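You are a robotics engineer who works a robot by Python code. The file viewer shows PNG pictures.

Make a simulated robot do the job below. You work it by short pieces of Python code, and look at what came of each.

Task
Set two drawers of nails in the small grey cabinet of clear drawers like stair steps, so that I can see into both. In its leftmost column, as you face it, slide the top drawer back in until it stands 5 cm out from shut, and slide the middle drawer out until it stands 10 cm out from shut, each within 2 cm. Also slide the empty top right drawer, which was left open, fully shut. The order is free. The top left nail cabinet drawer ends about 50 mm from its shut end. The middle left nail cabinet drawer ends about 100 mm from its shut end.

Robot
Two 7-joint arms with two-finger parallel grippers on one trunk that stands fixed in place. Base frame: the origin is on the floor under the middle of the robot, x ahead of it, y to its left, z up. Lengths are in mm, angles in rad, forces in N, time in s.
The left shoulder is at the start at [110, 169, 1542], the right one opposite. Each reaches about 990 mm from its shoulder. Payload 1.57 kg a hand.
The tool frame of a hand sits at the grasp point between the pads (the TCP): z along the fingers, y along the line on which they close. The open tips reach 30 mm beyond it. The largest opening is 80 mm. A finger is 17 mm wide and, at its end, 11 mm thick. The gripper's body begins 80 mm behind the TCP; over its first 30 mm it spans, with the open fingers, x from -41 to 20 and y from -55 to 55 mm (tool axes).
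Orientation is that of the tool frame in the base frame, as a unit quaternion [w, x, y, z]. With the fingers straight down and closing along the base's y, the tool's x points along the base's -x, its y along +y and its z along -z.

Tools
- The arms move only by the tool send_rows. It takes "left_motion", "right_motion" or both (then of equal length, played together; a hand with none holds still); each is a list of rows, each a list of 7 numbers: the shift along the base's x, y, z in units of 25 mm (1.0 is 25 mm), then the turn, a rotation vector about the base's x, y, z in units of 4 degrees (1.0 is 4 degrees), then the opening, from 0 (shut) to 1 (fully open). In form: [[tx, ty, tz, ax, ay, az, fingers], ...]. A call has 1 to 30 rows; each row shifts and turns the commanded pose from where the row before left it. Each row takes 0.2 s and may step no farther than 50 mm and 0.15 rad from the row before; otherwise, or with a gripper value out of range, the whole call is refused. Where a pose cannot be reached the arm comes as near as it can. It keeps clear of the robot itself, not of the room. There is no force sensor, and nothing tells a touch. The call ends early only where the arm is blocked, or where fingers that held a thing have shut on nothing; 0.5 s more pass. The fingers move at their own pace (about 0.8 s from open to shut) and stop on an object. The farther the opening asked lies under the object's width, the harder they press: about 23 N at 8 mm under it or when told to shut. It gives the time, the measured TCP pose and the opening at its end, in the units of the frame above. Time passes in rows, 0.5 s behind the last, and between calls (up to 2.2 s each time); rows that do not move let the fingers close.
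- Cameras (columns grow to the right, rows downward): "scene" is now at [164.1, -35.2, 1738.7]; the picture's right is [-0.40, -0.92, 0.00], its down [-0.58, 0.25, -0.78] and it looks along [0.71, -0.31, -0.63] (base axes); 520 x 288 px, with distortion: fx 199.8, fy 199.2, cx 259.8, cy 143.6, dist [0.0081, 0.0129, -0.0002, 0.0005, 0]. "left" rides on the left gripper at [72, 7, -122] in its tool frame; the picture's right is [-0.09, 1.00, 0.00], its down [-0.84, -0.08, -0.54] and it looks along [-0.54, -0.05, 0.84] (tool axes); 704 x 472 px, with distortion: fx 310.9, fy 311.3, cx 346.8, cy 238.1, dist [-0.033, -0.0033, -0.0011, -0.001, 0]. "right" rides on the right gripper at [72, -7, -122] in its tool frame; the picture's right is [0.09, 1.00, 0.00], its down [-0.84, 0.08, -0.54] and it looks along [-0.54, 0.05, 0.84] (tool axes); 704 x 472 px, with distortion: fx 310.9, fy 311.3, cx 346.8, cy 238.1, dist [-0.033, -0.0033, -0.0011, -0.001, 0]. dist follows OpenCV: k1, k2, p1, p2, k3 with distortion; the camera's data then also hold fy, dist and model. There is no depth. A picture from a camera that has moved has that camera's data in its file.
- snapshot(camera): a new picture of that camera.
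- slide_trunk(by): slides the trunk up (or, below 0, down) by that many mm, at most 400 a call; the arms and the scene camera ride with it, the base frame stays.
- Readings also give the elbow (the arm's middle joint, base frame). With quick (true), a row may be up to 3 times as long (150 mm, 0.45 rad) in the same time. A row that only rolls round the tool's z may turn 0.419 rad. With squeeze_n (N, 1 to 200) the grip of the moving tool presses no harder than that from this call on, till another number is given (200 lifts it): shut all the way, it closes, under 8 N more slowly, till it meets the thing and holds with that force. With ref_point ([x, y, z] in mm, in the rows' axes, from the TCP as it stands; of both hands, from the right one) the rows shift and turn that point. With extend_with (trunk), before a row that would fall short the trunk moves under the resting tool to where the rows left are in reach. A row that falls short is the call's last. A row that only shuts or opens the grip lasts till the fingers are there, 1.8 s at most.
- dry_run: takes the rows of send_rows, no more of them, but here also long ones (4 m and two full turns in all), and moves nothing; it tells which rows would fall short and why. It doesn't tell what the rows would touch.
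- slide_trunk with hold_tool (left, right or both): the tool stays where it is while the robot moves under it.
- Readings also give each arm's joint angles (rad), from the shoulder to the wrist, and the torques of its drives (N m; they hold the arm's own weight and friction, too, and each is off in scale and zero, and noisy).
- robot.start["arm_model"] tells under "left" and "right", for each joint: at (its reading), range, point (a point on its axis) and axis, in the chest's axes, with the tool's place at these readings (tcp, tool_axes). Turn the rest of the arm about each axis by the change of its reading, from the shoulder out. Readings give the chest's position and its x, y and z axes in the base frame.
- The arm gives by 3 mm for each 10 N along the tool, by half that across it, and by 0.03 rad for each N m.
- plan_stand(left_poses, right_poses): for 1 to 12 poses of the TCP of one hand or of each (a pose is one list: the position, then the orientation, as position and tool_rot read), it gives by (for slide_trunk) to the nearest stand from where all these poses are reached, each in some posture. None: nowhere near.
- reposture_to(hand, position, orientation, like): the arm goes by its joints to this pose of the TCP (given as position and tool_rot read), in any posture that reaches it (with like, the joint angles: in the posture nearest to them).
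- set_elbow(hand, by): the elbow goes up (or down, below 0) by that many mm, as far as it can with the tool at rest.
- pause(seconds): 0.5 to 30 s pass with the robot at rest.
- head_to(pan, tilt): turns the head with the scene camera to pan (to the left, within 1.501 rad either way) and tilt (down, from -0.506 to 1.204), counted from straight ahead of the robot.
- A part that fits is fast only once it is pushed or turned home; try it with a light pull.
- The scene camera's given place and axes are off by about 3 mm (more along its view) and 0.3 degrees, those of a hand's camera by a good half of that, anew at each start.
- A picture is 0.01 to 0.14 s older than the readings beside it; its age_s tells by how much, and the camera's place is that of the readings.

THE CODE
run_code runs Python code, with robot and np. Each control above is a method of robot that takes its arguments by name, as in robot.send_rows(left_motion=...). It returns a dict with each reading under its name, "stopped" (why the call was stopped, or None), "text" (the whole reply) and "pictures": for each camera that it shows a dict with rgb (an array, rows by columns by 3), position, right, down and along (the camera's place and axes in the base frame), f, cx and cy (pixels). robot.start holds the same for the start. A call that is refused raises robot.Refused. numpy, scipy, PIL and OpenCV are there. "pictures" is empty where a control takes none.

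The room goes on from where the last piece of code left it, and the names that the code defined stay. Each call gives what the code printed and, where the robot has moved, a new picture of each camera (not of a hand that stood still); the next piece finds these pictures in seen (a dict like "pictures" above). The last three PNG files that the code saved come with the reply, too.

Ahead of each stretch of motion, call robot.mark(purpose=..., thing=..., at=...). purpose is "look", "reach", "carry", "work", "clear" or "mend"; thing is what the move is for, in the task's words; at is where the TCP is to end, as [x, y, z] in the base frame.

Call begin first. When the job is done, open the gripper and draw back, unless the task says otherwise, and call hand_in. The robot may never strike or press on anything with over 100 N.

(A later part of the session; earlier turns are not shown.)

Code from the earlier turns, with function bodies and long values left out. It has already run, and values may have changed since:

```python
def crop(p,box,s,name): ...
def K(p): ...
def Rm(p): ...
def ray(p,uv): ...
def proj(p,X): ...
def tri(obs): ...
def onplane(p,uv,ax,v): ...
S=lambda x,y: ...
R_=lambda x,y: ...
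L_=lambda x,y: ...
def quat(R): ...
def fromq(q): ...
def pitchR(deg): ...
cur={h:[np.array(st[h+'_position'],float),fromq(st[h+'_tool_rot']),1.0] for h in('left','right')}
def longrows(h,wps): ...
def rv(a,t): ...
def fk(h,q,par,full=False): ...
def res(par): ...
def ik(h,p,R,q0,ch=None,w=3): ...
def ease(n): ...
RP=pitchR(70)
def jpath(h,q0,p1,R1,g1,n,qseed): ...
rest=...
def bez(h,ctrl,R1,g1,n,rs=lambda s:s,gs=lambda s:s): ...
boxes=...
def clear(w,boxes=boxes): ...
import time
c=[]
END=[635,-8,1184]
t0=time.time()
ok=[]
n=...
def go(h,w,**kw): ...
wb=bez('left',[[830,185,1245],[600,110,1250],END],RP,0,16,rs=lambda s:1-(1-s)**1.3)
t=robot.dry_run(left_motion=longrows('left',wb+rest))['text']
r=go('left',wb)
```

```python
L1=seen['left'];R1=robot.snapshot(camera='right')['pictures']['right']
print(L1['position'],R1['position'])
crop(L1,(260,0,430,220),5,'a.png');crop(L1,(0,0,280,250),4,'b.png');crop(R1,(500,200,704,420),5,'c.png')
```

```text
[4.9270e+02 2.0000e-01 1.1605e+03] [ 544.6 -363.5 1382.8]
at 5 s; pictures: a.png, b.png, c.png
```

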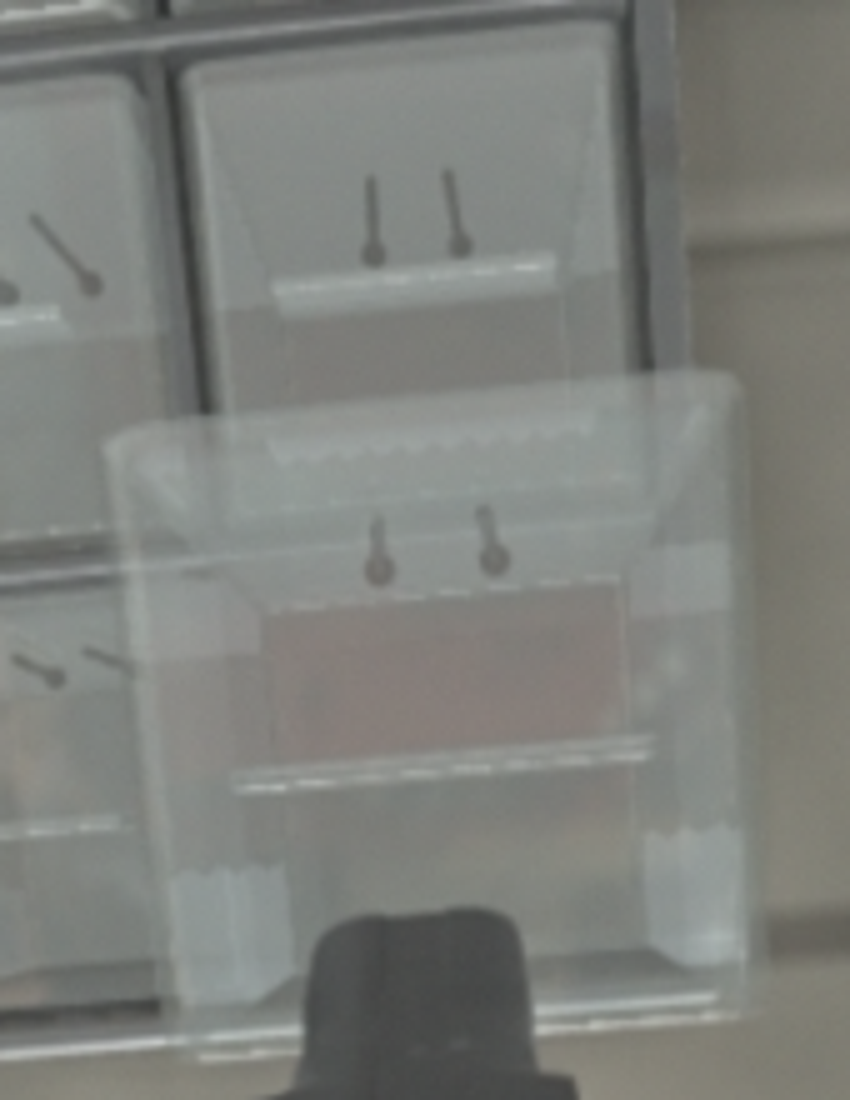

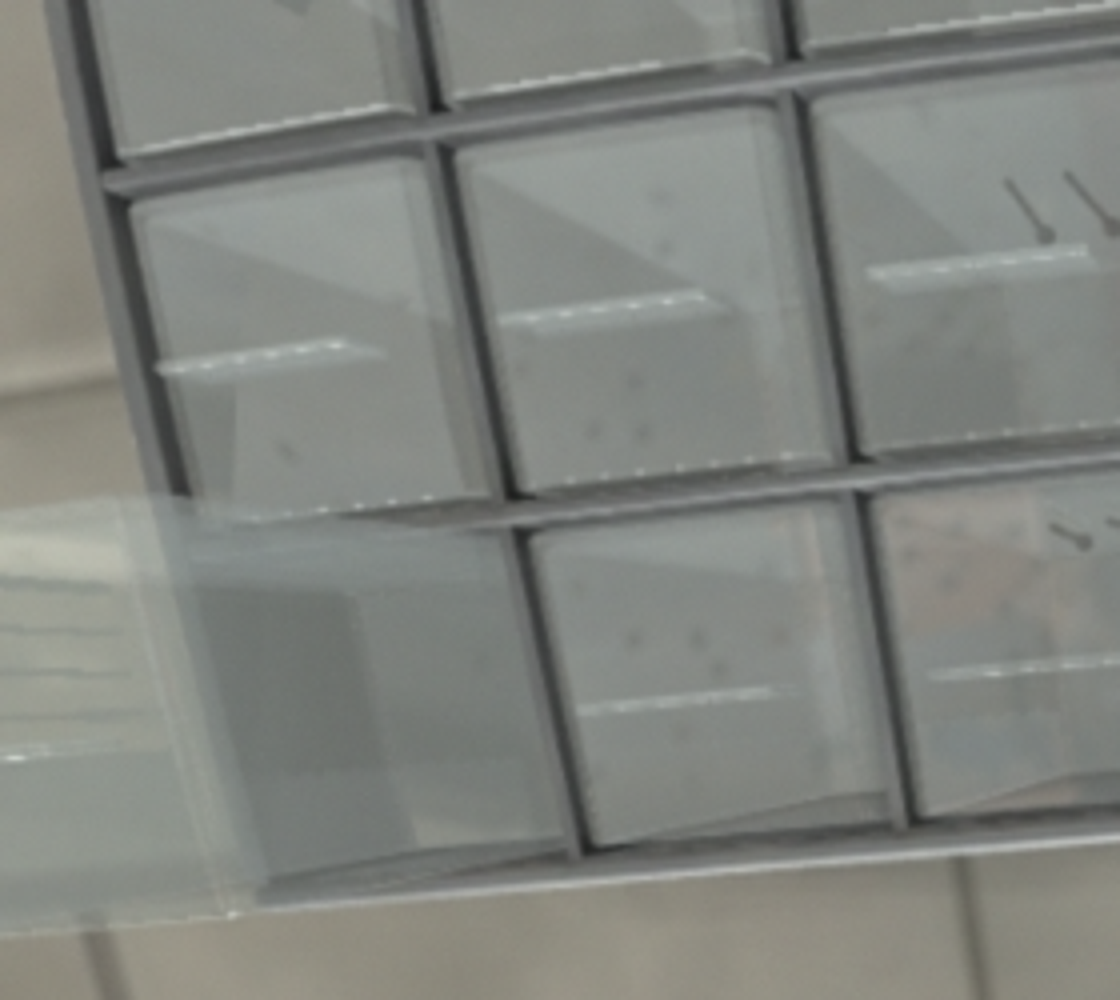

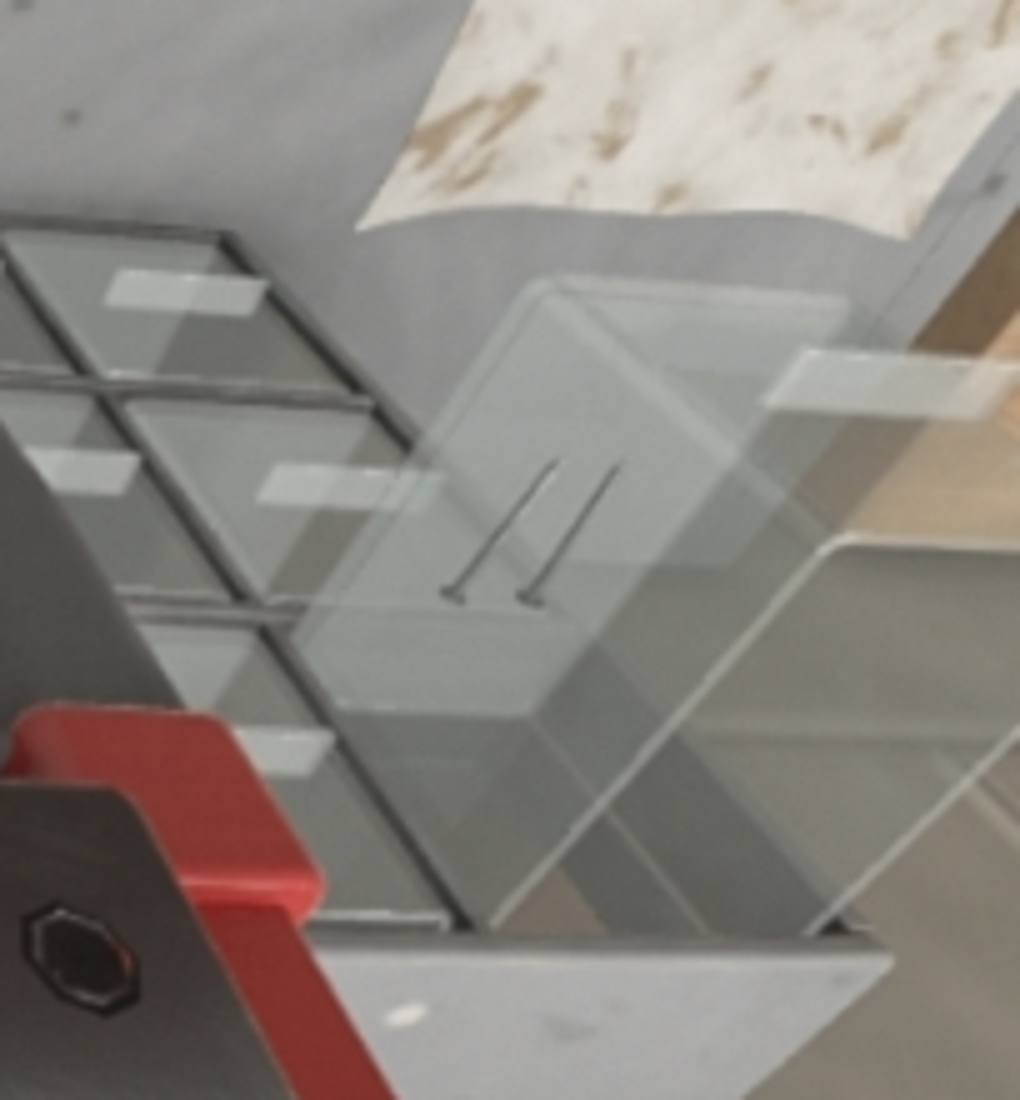

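```python
def C(p,x0,y0,s): return lambda x,y:(p,(x0+x/s-.5,y0+y/s-.5))
A=C(L1,260,0,5);B=C(L1,0,0,4);D=C(R1,500,200,5)
print('TL tab rf',tri([A(233,783),D(805,349),L_(302,157)]))
print('TL tab lf',tri([A(654,745),L_(516,135)]))
print('ML tab rf',tri([A(274,290),D(283,464)]))
print('ML tab lf',tri([A(557,262),D(447,473)]))
print('M2 tab lf',tri([B(1088,250),D(141,455)]))
print('T2 tab lf',tri([A(120,822),D(334,733),L_(400,547)]))
print('TL face top',onplane(*A(700,1018),0,716),'bottom',onplane(*A(400,400),0,716))
print('MR tab',onplane(*B(160,368),0,820),onplane(*B(349,343),0,820))
print('T3 tab',onplane(*B(578,712),0,820),onplane(*B(775,692),0,820))
p=np.array(r['left_position']);Rq=fromq(r['left_tool_rot'])
print('tip edge expected px',proj(L1,p+Rq.apply([[8.5,0,30],[5,0,30],[0,0,30]])),'seen',A(420,912)[1])
```

```text
TL tab rf (array([ 700. ,  -33.4, 1151.3]), [2.5, 1.5, 2.6])
TL tab lf (array([ 698.3,   22.1, 1151.1]), [1.5, 1.5])
ML tab rf (array([ 821.4,  -30.8, 1052.6]), [0.5, 0.5])
ML tab lf (array([ 822.6,   23.8, 1051.7]), [0.3, 0.3])
M2 tab lf (array([ 822.7,  -73.6, 1051.6]), [0.0, 0.0])
T2 tab lf (array([ 820.5,  -75.5, 1150.9]), [2.2, 0.5, 2.0])
TL face top [ 716.    29.6 1187.4] bottom [ 716.    -5.7 1102. ]
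MR tab [ 820.  -321.8 1051.5] [ 820.  -266.9 1052.3]
T3 tab [ 820.  -225.3 1149.9] [ 820.  -170.2 1149.8]
tip edge expected px [[342.14043579 182.39129573]
 [342.81187108 188.59215967]
 [343.74483474 197.21226231]] seen (343.5, 181.9)
at 5 s; pictures: none, as the robot has not moved
```

```python
robot.mark(purpose='work',thing='top left nail cabinet drawer',at=[756,-6.5,1179])
xs=[643,656,668,678,686,694,703,712,721,730,738,745,750,754,756]
w=[(np.array([x,-8+1.5*min(1,(i+1)/3),1184-5*min(1,(i+1)/3)]),RP,0) for i,x in enumerate(xs)]
r=go('left',w)
R2=robot.snapshot(camera='right')['pictures']['right'];crop(R2,(500,200,704,420),5,'c.png')
```

```text
stopped None
t: 8.1
left_position: [753.2, -6.0, 1180.3]
left_tool_rot: [0.572, -0.002, 0.82, 0.001]
left_opening: 0.0
left_joint angles: [-0.04, 0.157, -0.435, 0.389, -0.935, -0.272, 0.07]
left_joint torques: [1.34, 11.29, -4.22, 3.26, -0.14, 0.92, -0.05]
left_elbow: [335.4, 3.7, 1199.8]
right_position: [616.5, -357.4, 1259.9]
right_tool_rot: [-0.001, 0.0, 1.0, 0.0]
right_opening: 79.9
right_joint angles: [1.239, 0.621, -0.557, 0.093, 0.298, -0.684, -0.003]
right_joint torques: [-0.63, 9.37, 3.69, 4.84, -0.21, -0.03, 0.06]
right_elbow: [421.2, -353.9, 1482.6]
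left joints allow a turn about the tool's z of: [4.014, -2.967]
trunk travel left (down, up): [-856.0, 34.0]
chest position: [5.8, -2.3, 1455.5]
chest axes: [[1.0, 0.0, -0.0028], [0.0, 1.0, 0.0012], [0.0028, -0.0012, 1.0]]
head pan, tilt: [-0.415, 0.677]
at 8 s; pictures: scene, left, c.png
```

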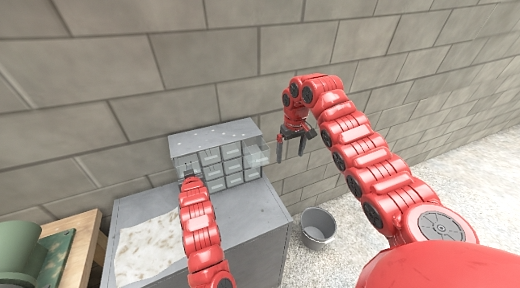

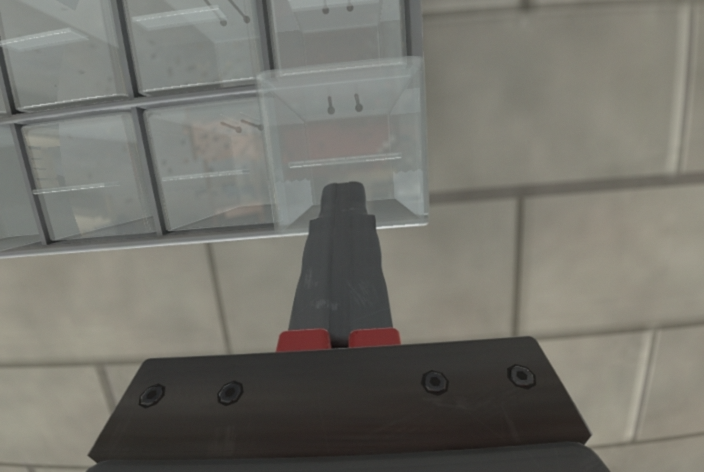

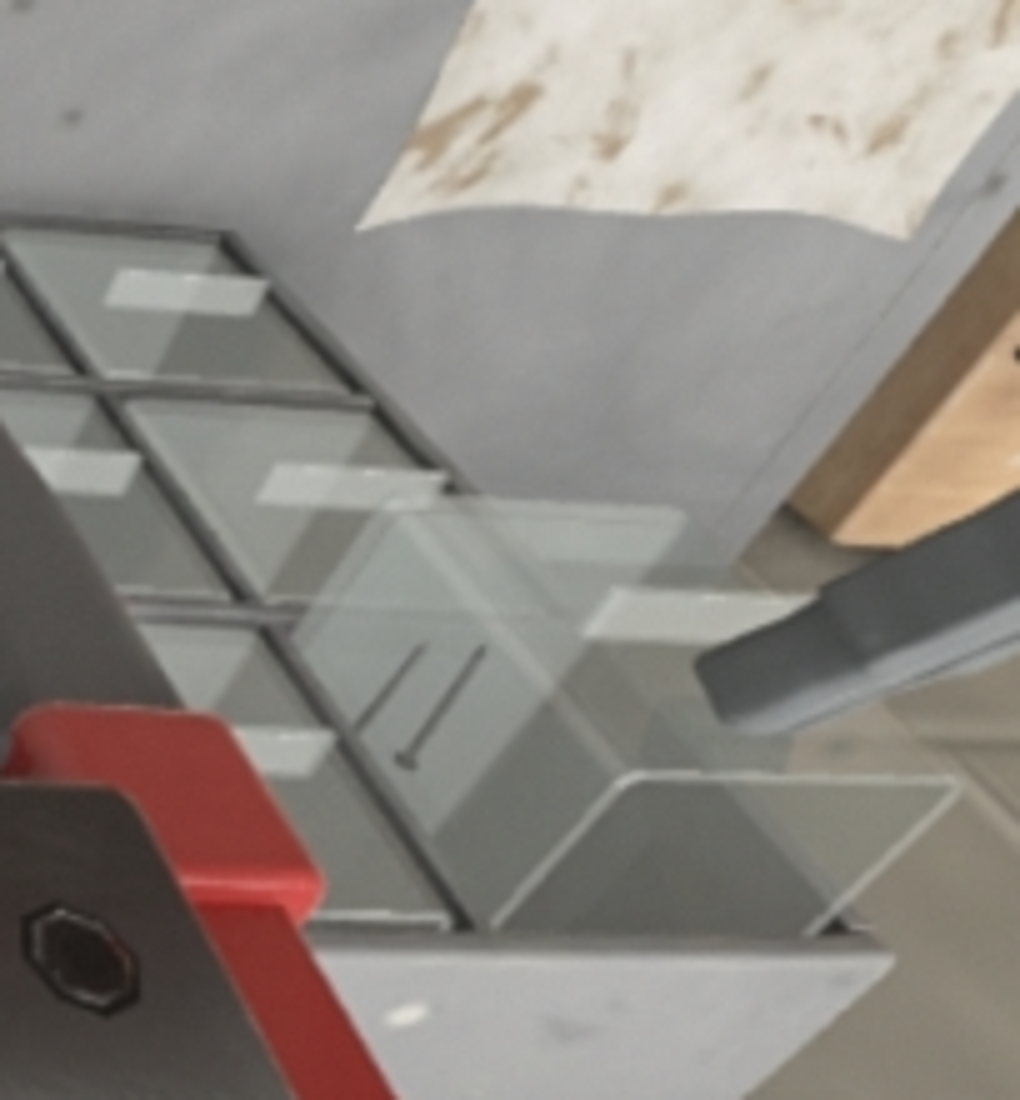

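```python
D=C(R2,500,200,5)
a=onplane(*D(617,589),2,1151);b=onplane(*D(334,733),2,1151);print(a,b,'out',b[0]-a[0])
assert abs(b[0]-a[0]-50)<8
PRE=[778,-6.5,1062]
w=bez('left',[[690,-6.5,1192],[715,-6.5,1110],[700,-6.5,1058],PRE],RP,0.9,16)
bx=[([835,-350,900],[1000,55,1200]),([784,-54,1100],[836,40,1192]),([768,-36,1148],[786,24,1154]),boxes[2],boxes[4]]
for x in w: print(x[0].round(),round(clear([x],bx)))
t=robot.dry_run(left_motion=longrows('left',w))['text'];print(t)
assert t.startswith('every') and clear(w[2:],bx)>9
robot.mark(purpose='reach',thing='middle left nail cabinet drawer',at=PRE)
r=go('left',w)
L3=seen['left'];R3=robot.snapshot(camera='right')['pictures']['right'];crop(R3,(500,200,704,420),5,'c.png');crop(L3,(220,100,480,300),4,'a.png')
```

```text
[ 769.6  -33.4 1151. ] [ 820.8  -76.1 1151. ] out 51.19999999999993
[ 749.   -6. 1180.] 4
[ 740.   -7. 1180.] 8
[ 730.   -6. 1178.] 13
[ 722.   -6. 1172.] 20
[ 716.   -6. 1162.] 21
[ 712.   -6. 1150.] 24
[ 711.   -6. 1135.] 30
[ 712.   -6. 1119.] 40
[ 714.   -6. 1103.] 38
[ 719.   -6. 1089.] 36
[ 726.   -6. 1078.] 35
[ 736.   -6. 1070.] 36
[ 747.   -6. 1065.] 37
[ 758.   -6. 1063.] 37
[ 769.   -6. 1062.] 32
[ 778.   -6. 1062.] 26
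every row is in reach
stopped None
t: 12.0
left_position: [775.8, -4.6, 1064.2]
left_tool_rot: [0.575, -0.001, 0.818, 0.0]
left_opening: 72.9
left_joint angles: [0.038, 0.166, -0.321, 0.267, -1.082, -0.164, 0.562]
left_joint torques: [1.19, 12.55, -4.82, 4.29, -0.43, 0.86, -0.05]
left_elbow: [351.9, 37.3, 1145.9]
right_position: [616.4, -357.4, 1260.0]
right_tool_rot: [-0.001, 0.0, 1.0, 0.0]
right_opening: 79.9
right_joint angles: [1.239, 0.621, -0.557, 0.093, 0.298, -0.686, -0.003]
right_joint torques: [-0.91, 8.78, 3.69, 4.69, -0.2, -0.06, 0.04]
right_elbow: [421.7, -356.4, 1481.2]
left joints allow a turn about the tool's z of: [4.363, -2.443]
trunk travel left (down, up): [-856.0, 34.0]
chest position: [5.8, -2.2, 1455.4]
chest axes: [[1.0, 0.0, -0.0028], [0.0, 1.0, 0.0012], [0.0028, -0.0012, 1.0]]
head pan, tilt: [-0.415, 0.677]
at 12 s; pictures: scene, left, c.png, a.png
```

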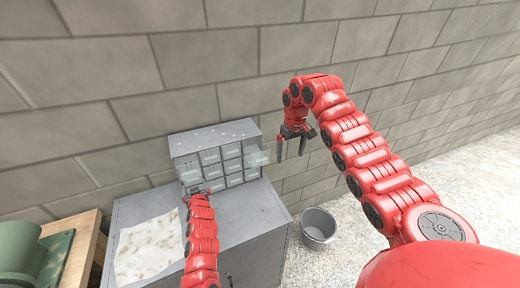

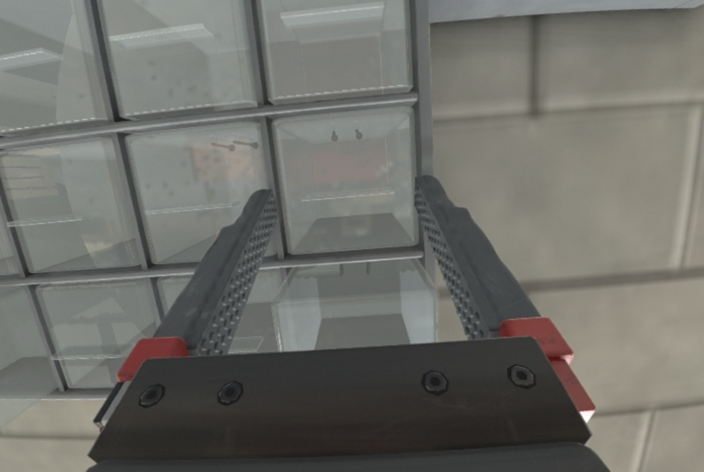

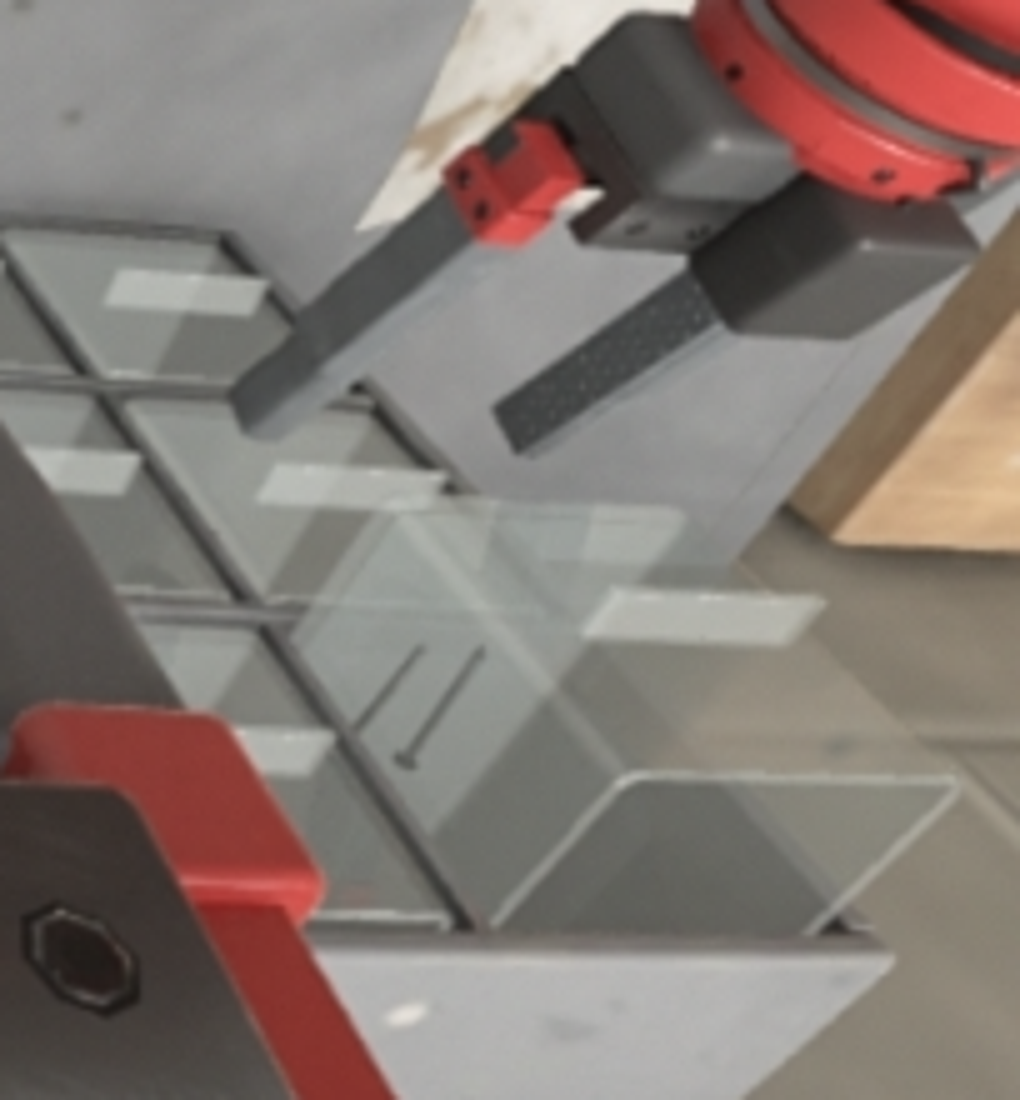

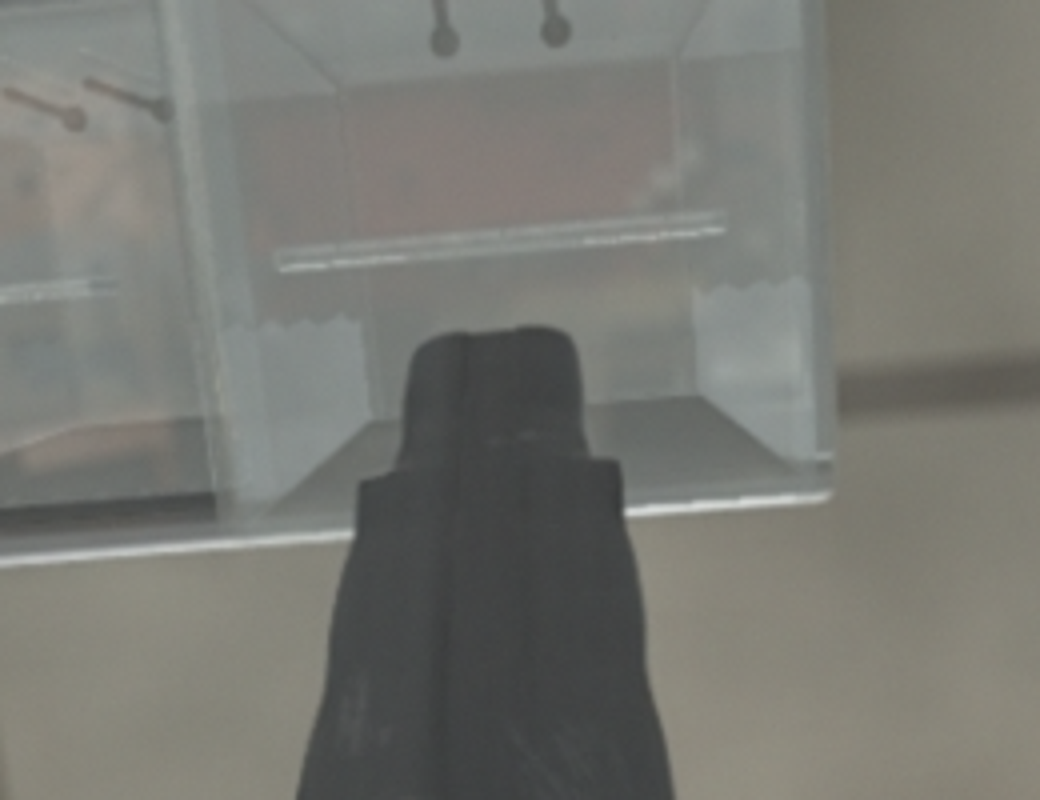

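```python
L3=seen['left'];crop(L3,(250,140,450,250),6,'a.png')
print(onplane(L3,(302.5,199),0,821),onplane(L3,(394,191.5),0,821))
p=np.array(r['left_position']);Rq=fromq(r['left_tool_rot'])
print(proj(L3,p+Rq.apply([[8.5,-36.45,30],[8.5,36.45,30]])), (proj(L3,p+Rq.apply([[8.5,-36.45,30],[8.5,36.45,30]]))+.5-[250,140])*6)
```

```text
[ 821.   -32.2 1053.5] [ 821.    22.  1053.6]
[[278.06817372 190.25655157]
 [416.77516631 178.2866883 ]] [[ 171.40904234  304.53930942]
 [1003.65099783  232.72012982]]
at 12 s; pictures: a.png
```

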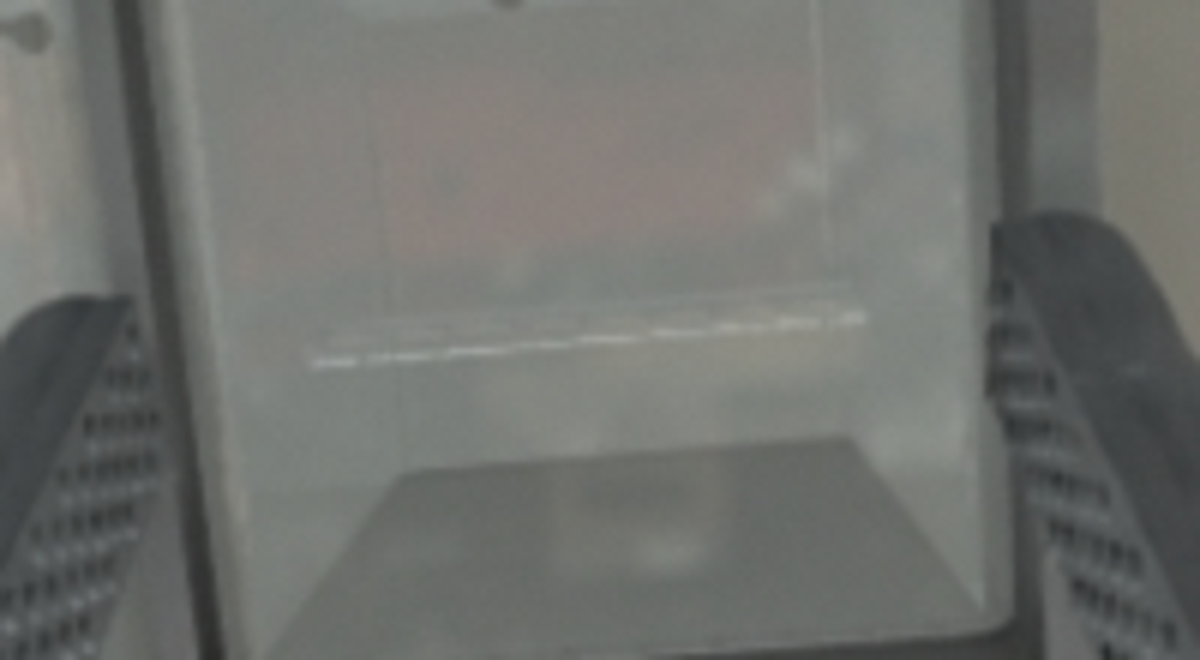

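```python
G=np.array([803.5,-6.7,1059.])
robot.mark(purpose='reach',thing='middle left nail cabinet drawer',at=list(G))
w=bez('left',[G],RP,0.84,5)+[(G,RP,0.84),(G,RP,0.0)]
r=go('left',w,squeeze_n=16)
R4=robot.snapshot(camera='right')['pictures']['right'];crop(R4,(500,200,704,420),5,'c.png')
```

```text
stopped None
t: 14.6
left_position: [801.6, -3.2, 1059.6]
left_tool_rot: [0.571, -0.001, 0.821, -0.001]
left_opening: 55.6
left_joint angles: [0.003, 0.208, -0.267, 0.227, -1.091, -0.164, 0.721]
left_joint torques: [-2.06, 15.71, -7.35, 5.02, -0.56, 2.71, 0.12]
left_elbow: [378.5, 48.9, 1155.1]
right_position: [616.7, -356.8, 1260.0]
right_tool_rot: [-0.001, 0.0, 1.0, 0.0]
right_opening: 79.9
right_joint angles: [1.241, 0.621, -0.557, 0.094, 0.298, -0.686, -0.003]
right_joint torques: [-0.37, 8.89, 3.2, 4.32, -0.23, -0.02, 0.08]
right_elbow: [423.3, -355.6, 1479.8]
left joints allow a turn about the tool's z of: [5.76, -2.269]
trunk travel left (down, up): [-856.0, 34.0]
chest position: [4.2, -0.5, 1457.0]
chest axes: [[1.0, 0.0001, -0.0032], [-0.0001, 1.0, 0.0006], [0.0032, -0.0006, 1.0]]
head pan, tilt: [-0.415, 0.677]
at 15 s; pictures: scene, left, c.png
```

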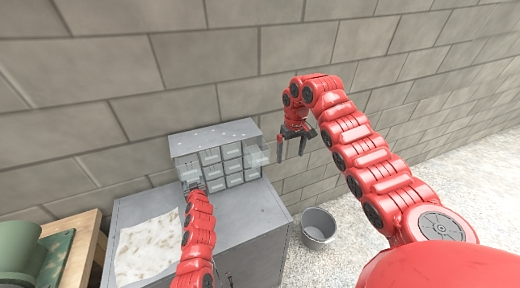

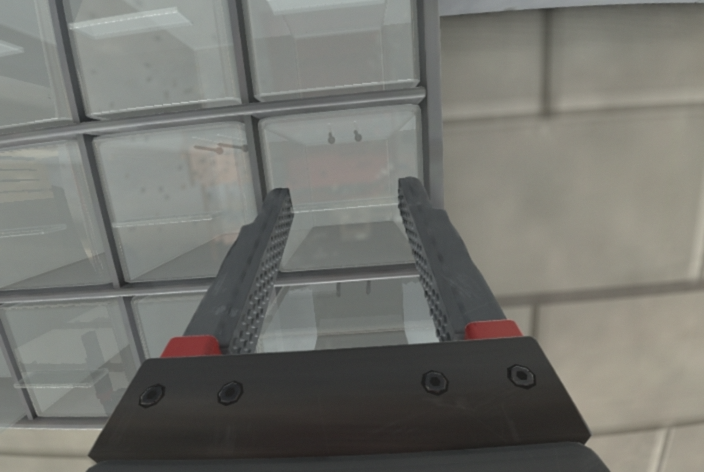

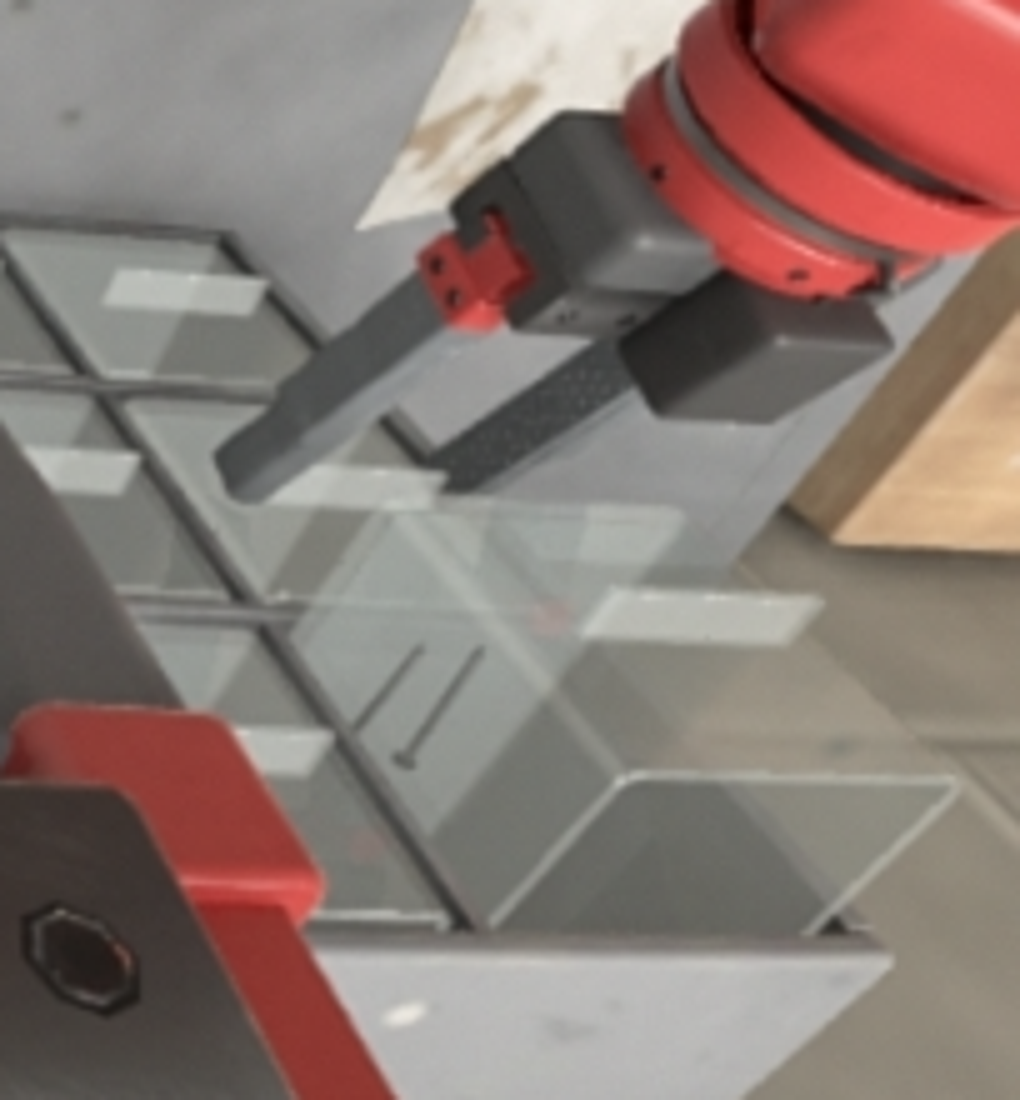

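```python
E=G+[-100.5,0.8,0]
w=bez('left',[E],RP,0.0,14)
t=robot.dry_run(left_motion=longrows('left',w))['text'];print(t);assert t.startswith('every')
robot.mark(purpose='work',thing='middle left nail cabinet drawer',at=list(E))
r=go('left',w)
R5=robot.snapshot(camera='right')['pictures']['right'];crop(R5,(500,200,704,420),5,'c.png')
```

```text
every row is in reach
stopped None
t: 17.8
left_position: [701.5, -4.2, 1061.0]
left_tool_rot: [0.572, -0.001, 0.821, -0.001]
left_opening: 55.6
left_joint angles: [0.012, 0.061, -0.435, 0.365, -1.005, -0.155, 0.162]
left_joint torques: [-0.38, 11.29, -6.53, 0.5, 0.33, 1.99, -0.27]
left_elbow: [273.3, 10.3, 1138.7]
right_position: [616.5, -357.2, 1260.0]
right_tool_rot: [-0.001, 0.0, 1.0, 0.0]
right_opening: 79.9
right_joint angles: [1.237, 0.621, -0.553, 0.093, 0.298, -0.686, -0.003]
right_joint torques: [-0.17, 8.76, 3.34, 3.8, -0.23, -0.04, 0.1]
right_elbow: [422.8, -353.7, 1481.4]
left joints allow a turn about the tool's z of: [4.363, -2.967]
trunk travel left (down, up): [-856.0, 34.0]
chest position: [4.6, -1.9, 1455.8]
chest axes: [[1.0, 0.0001, -0.0027], [-0.0001, 1.0, 0.001], [0.0027, -0.001, 1.0]]
head pan, tilt: [-0.415, 0.677]
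at 18 s; pictures: scene, left, c.png
```

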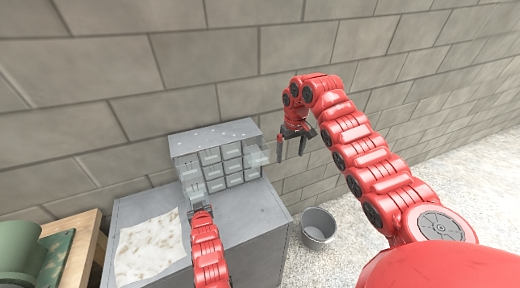

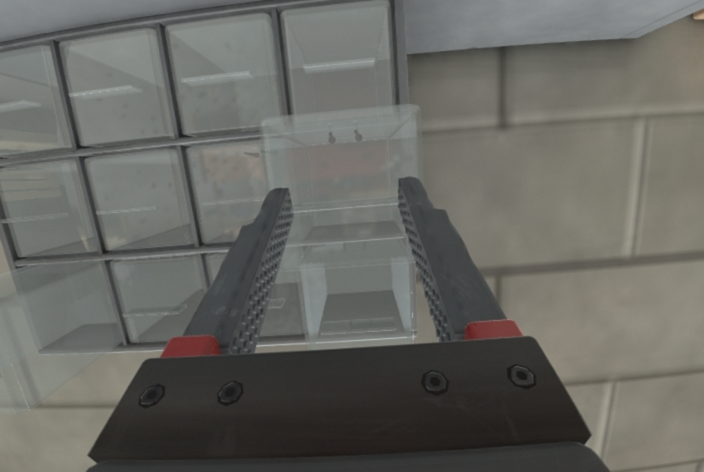

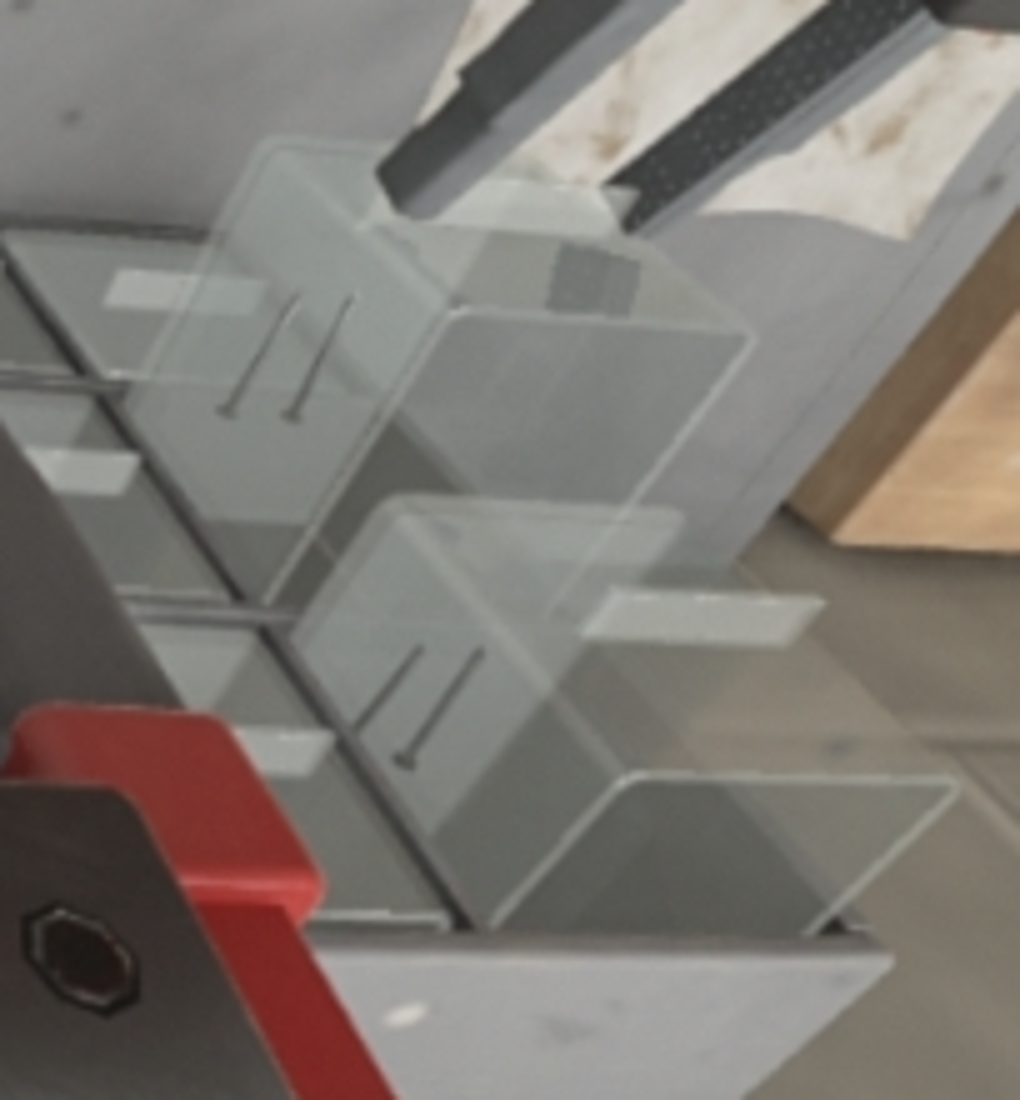

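```python
BK=[615,25,1095]
w=[(E,RP,1.0)]+[(p,R,1.0) for p,R,g in bez('left',[E+[-50,0,3],BK],RP,1.0,8)]
t=robot.dry_run(left_motion=longrows('left',w))['text'];print(t);assert t.startswith('every')
robot.mark(purpose='clear',thing='middle left nail cabinet drawer',at=BK)
r=go('left',w)
R6=robot.snapshot(camera='right')['pictures']['right'];crop(R6,(500,200,704,420),5,'c.png')
for pt in (15,25,35,45,55):
    R=pitchR(pt);off=R.apply([-8.5,0,30])
    pre=np.array([712,-295,1177])-off;end=np.array([838,-295,1177])-off
    for c1 in ([650,-335,1235],[660,-340,1200],[700,-335,1250]):
        wb=bez('right',[c1,pre],R,0,10)
        print(pt,c1,pre.round(),round(clear(wb,boxes[2:3])),robot.dry_run(right_motion=longrows('right',wb+[(end,R,0),(pre+[0,0,30],R,0)]))['text'][:150])
```

```text
every row is in reach
stopped None
t: 20.5
left_position: [613.5, 24.2, 1095.0]
left_tool_rot: [0.571, 0.0, 0.821, -0.002]
left_opening: 79.5
left_joint angles: [-0.337, -0.012, -0.429, 0.534, -0.763, -0.229, -0.159]
left_joint torques: [0.39, 8.35, -2.02, 2.23, 0.05, 0.91, 0.03]
left_elbow: [189.0, 10.6, 1138.2]
right_position: [616.5, -357.2, 1260.0]
right_tool_rot: [-0.001, 0.0, 1.0, 0.0]
right_opening: 79.9
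right_joint angles: [1.234, 0.621, -0.552, 0.093, 0.298, -0.686, -0.005]
right_joint torques: [-0.28, 8.99, 3.43, 4.1, -0.25, -0.1, 0.07]
right_elbow: [421.9, -353.5, 1482.9]
left joints allow a turn about the tool's z of: [4.363, -3.491]
trunk travel left (down, up): [-856.0, 34.0]
chest position: [3.5, -1.1, 1454.7]
chest axes: [[1.0, 0.0, -0.0023], [0.0, 1.0, 0.0011], [0.0023, -0.0011, 1.0]]
head pan, tilt: [-0.415, 0.677]
15 [650, -335, 1235] [ 696. -295. 1204.] 7 right hand would fall short: row 11 (row 11: the arm can't take that pose from this posture; short by 39.0 mm and 0.0 rad; another posture of the arm 
15 [660, -340, 1200] [ 696. -295. 1204.] 7 right hand would fall short: row 11 (row 11: the arm can't take that pose from this posture; short by 39.0 mm and 0.0 rad; another posture of the arm 
15 [700, -335, 1250] [ 696. -295. 1204.] 7 right hand would fall short: row 11 (row 11: the arm can't take that pose from this posture; short by 39.0 mm and 0.0 rad; another posture of the arm 
25 [650, -335, 1235] [ 692. -295. 1201.] 7 right hand would fall short: row 5, 6, 7, 8, 9, 10 (row 5: joint 3, 6 at its end (1 is at the shoulder); short by 14.0 mm and 0.052 rad; another postu
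25 [660, -340, 1200] [ 692. -295. 1201.] 7 right hand would fall short: row 5, 6, 7, 8, 9, 10 (row 5: joint 3, 6 at its end (1 is at the shoulder); short by 7.0 mm and 0.035 rad; another postur
25 [700, -335, 1250] [ 692. -295. 1201.] 6 every row is in reach
35 [650, -335, 1235] [ 688. -295. 1197.] 7 right hand would fall short: row 4, 5, 6, 7, 8, 9, 10, 11 (row 4: joint 3, 6 at its end (1 is at the shoulder); short by 15.0 mm and 0.087 rad; anothe
35 [660, -340, 1200] [ 688. -295. 1197.] 7 right hand would fall short: row 4, 5, 6, 7, 8, 9, 10, 11 (row 4: joint 3, 6 at its end (1 is at the shoulder); short by 16.0 mm and 0.087 rad; anothe
35 [700, -335, 1250] [ 688. -295. 1197.] 6 every row is in reach
45 [650, -335, 1235] [ 685. -295. 1192.] 7 right hand would fall short: row 3, 4, 5, 6, 7, 8, 9, 10, 11 (row 3: joint 3, 6 at its end (1 is at the shoulder); short by 9.0 mm and 0.07 rad; anoth
45 [660, -340, 1200] [ 685. -295. 1192.] 7 right hand would fall short: row 3, 4, 5, 6, 7, 8, 9, 10, 11 (row 3: joint 3, 6 at its end (1 is at the shoulder); short by 11.0 mm and 0.07 rad; anot
45 [700, -335, 1250] [ 685. -295. 1192.] 6 right hand would fall short: row 4, 5, 6, 7, 8, 9, 10, 11 (row 4: joint 3, 6 at its end (1 is at the shoulder); short by 6.0 mm and 0.035 rad; another
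55 [650, -335, 1235] [ 683. -295. 1187.] 7 right hand would fall short: row 3, 4, 5, 6, 7, 8, 9, 10, 11, 12 (row 3: joint 3, 6 at its end (1 is at the shoulder); short by 12.0 mm and 0.105 rad;
55 [660, -340, 1200] [ 683. -295. 1187.] 7 right hand would fall short: row 3, 4, 5, 6, 7, 8, 9, 10, 11, 12 (row 3: joint 3, 6 at its end (1 is at the shoulder); short by 15.0 mm and 0.105 rad;
55 [700, -335, 1250] [ 683. -295. 1187.] 5 right hand would fall short: row 4, 5, 6, 7, 8, 9, 10, 11 (row 4: joint 3, 6 at its end (1 is at the shoulder); short by 17.0 mm and 0.122 rad; anothe
at 20 s; pictures: scene, left, c.png
```

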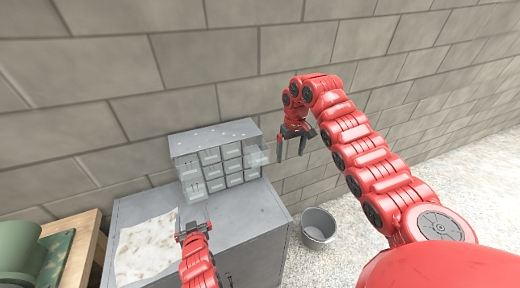

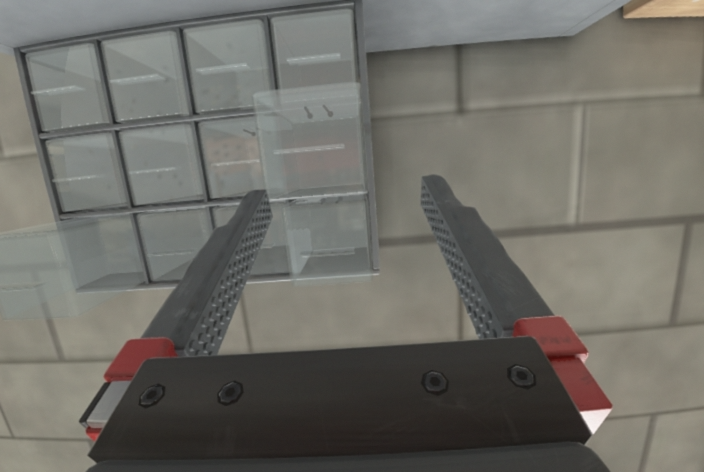

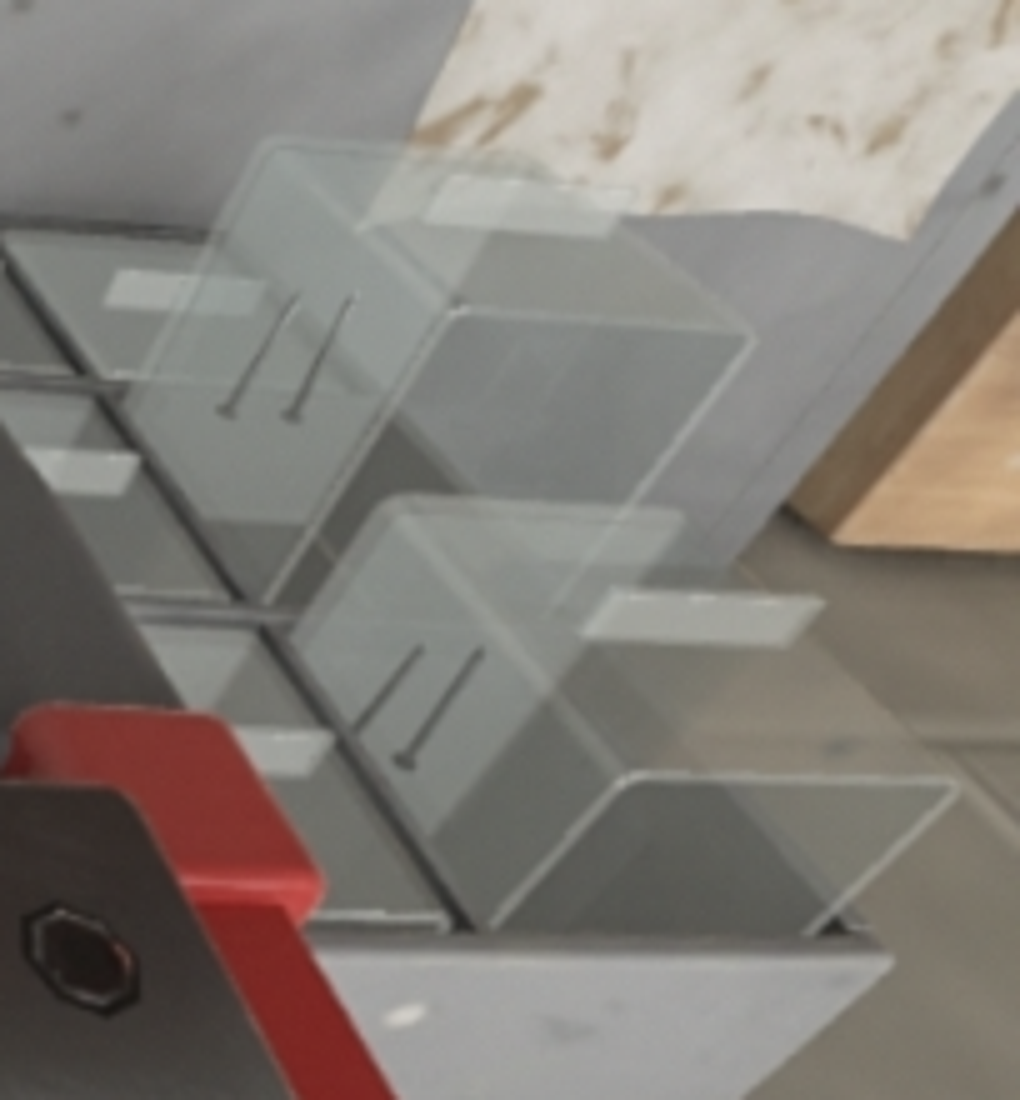

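```python
D=C(R6,500,200,5)
print('mid out',onplane(*D(141,455),2,1052)[0]-onplane(*D(447,175),2,1052)[0],'top out',onplane(*D(334,733),2,1151)[0]-onplane(*D(617,589),2,1151)[0])
def edgepose(x,pt,y=-295,z=1176):
    R=pitchR(pt);return (np.array([x,y,z],float)-R.apply([-8.5,0,30]),R,0.0)
pre=edgepose(718,28)
wb=bez('right',[[690,-330,1245],pre[0]],pre[1],0,10,gs=lambda s:min(1,1.4*s))
push=[edgepose(718+120*s,28+14*s) for s in np.linspace(.1,1,10)]
back=[edgepose(790,36,z=1190),edgepose(740,28,-310,1215)]
t=robot.dry_run(right_motion=longrows('right',wb+push+back))['text'];print(t)
bx=[([735,-343,1100],[836,-248,1190]),([719,-325,1147],[736,-266,1154])];print(clear(wb,bx))
assert t.startswith('every') and clear(wb,bx)>12
robot.mark(purpose='reach',thing='empty top right drawer',at=list(pre[0]))
r=go('right',wb)
L7=robot.snapshot(camera='left')['pictures']['left'];crop(L7,(0,130,220,340),5,'c.png')
```

```text
mid out 99.60000000000002 top out 51.299999999999955
every row is in reach
16.558526203570523
stopped None
t: 23.8
left_position: [613.3, 24.5, 1095.2]
left_tool_rot: [0.574, 0.0, 0.819, -0.003]
left_opening: 79.5
left_joint angles: [-0.332, -0.014, -0.433, 0.531, -0.763, -0.222, -0.159]
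left_joint torques: [0.66, 8.17, -2.21, 2.87, 0.0, 1.0, -0.02]
left_elbow: [191.1, 9.8, 1138.4]
right_position: [694.4, -296.1, 1199.1]
right_tool_rot: [0.242, 0.0, 0.97, 0.0]
right_opening: 0.0
right_joint angles: [0.843, 0.286, -0.625, 0.351, -0.785, -0.646, -0.449]
right_joint torques: [-0.98, 10.52, -4.11, 2.53, 0.11, 0.38, 0.03]
right_elbow: [425.5, -211.1, 1329.3]
right joints allow a turn about the tool's z of: [3.316, -2.443]
trunk travel left (down, up): [-856.0, 34.0]
chest position: [2.7, -1.7, 1456.8]
chest axes: [[1.0, 0.0, -0.0024], [0.0, 1.0, 0.0007], [0.0024, -0.0007, 1.0]]
head pan, tilt: [-0.415, 0.677]
at 24 s; pictures: scene, right, c.png
```

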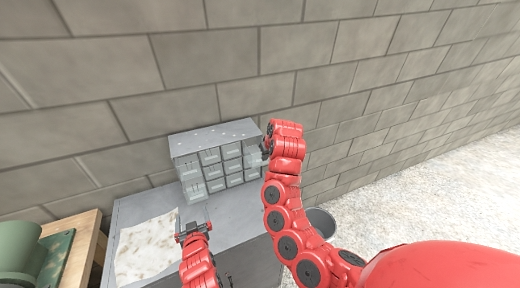

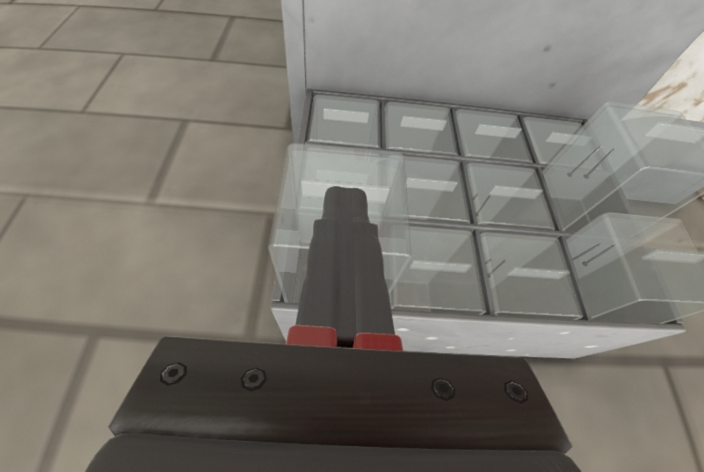

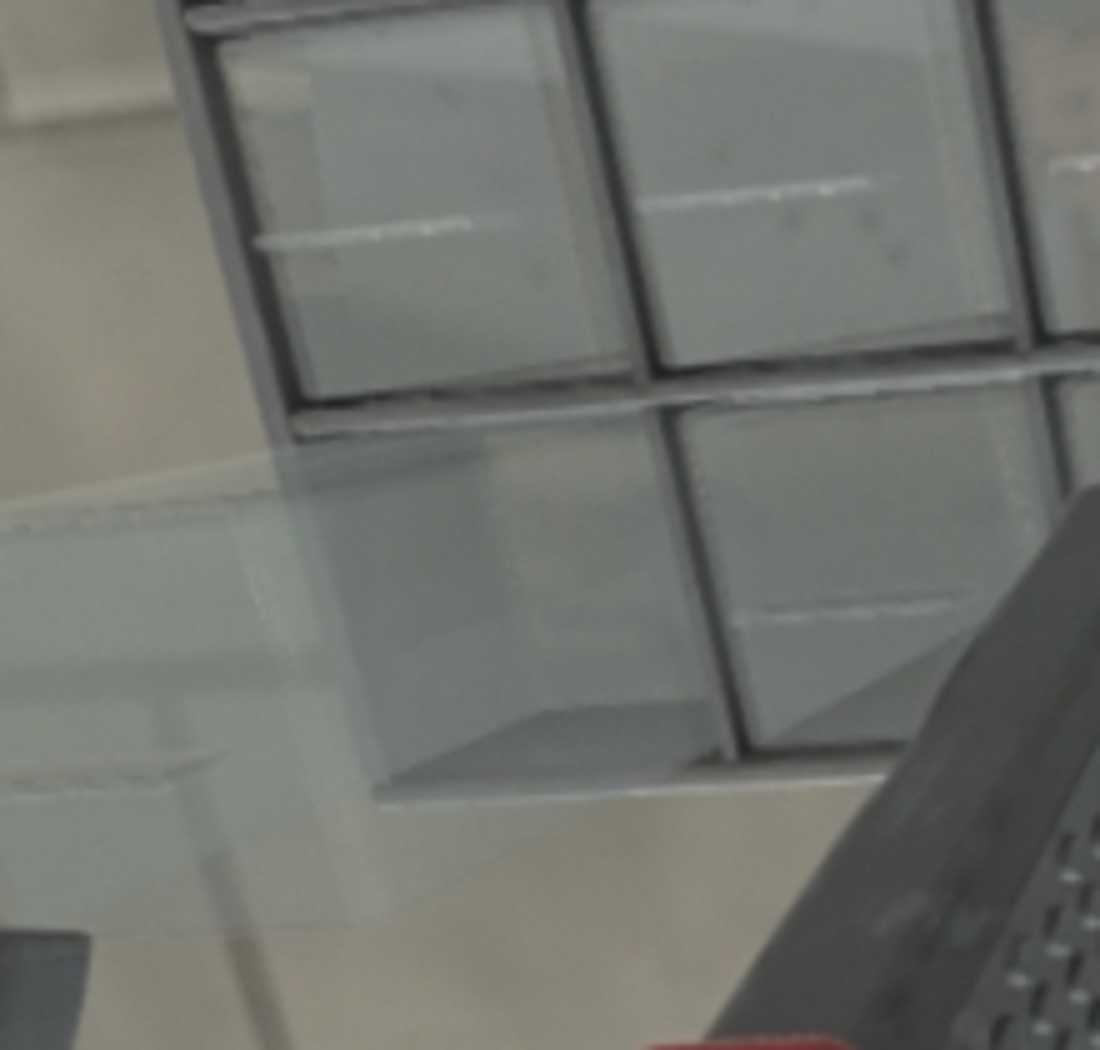

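```python
xs=[723,730,738,748,759,771,783,795,806,815,823,829,833,836,838,839.5]
w=[edgepose(x,28+14*(x-718)/121.5,y=-294.5,z=1175) for x in xs]
t=robot.dry_run(right_motion=longrows('right',w))['text'];print(t);assert t.startswith('every')
robot.mark(purpose='work',thing='empty top right drawer',at=list(w[-1][0]))
r=go('right',w)
print('edge',np.array(r['right_position'])+fromq(r['right_tool_rot']).apply([-8.5,0,30]))
L8=robot.snapshot(camera='left')['pictures']['left'];crop(L8,(0,130,220,340),5,'c.png')
R8=robot.snapshot(camera='right')['pictures']['right'];crop(R8,(230,90,630,300),3,'b.png')
```

```text
every row is in reach
stopped None
t: 27.3
left_position: [614.5, 25.1, 1096.7]
left_tool_rot: [0.574, 0.0, 0.819, -0.002]
left_opening: 79.5
left_joint angles: [-0.332, -0.014, -0.433, 0.531, -0.763, -0.222, -0.159]
left_joint torques: [1.18, 8.59, -1.98, 3.14, 0.12, 0.99, 0.02]
left_elbow: [191.1, 9.8, 1138.4]
right_position: [809.5, -295.3, 1192.2]
right_tool_rot: [0.356, 0.002, 0.934, 0.001]
right_opening: 0.0
right_joint angles: [0.813, 0.368, -0.447, 0.218, -0.284, -0.461, -0.169]
right_joint torques: [-0.48, 17.3, -2.83, 12.95, -0.18, 4.69, 0.08]
right_elbow: [459.5, -262.2, 1317.8]
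right joints allow a turn about the tool's z of: [3.142, -2.967]
trunk travel left (down, up): [-856.0, 34.0]
chest position: [2.1, -0.7, 1456.3]
chest axes: [[1.0, 0.0, -0.0018], [0.0, 1.0, 0.0006], [0.0018, -0.0006, 1.0]]
head pan, tilt: [-0.415, 0.677]
edge [ 835.81186411 -295.32451013 1175.46873567]
at 27 s; pictures: scene, right, c.png, b.png
```

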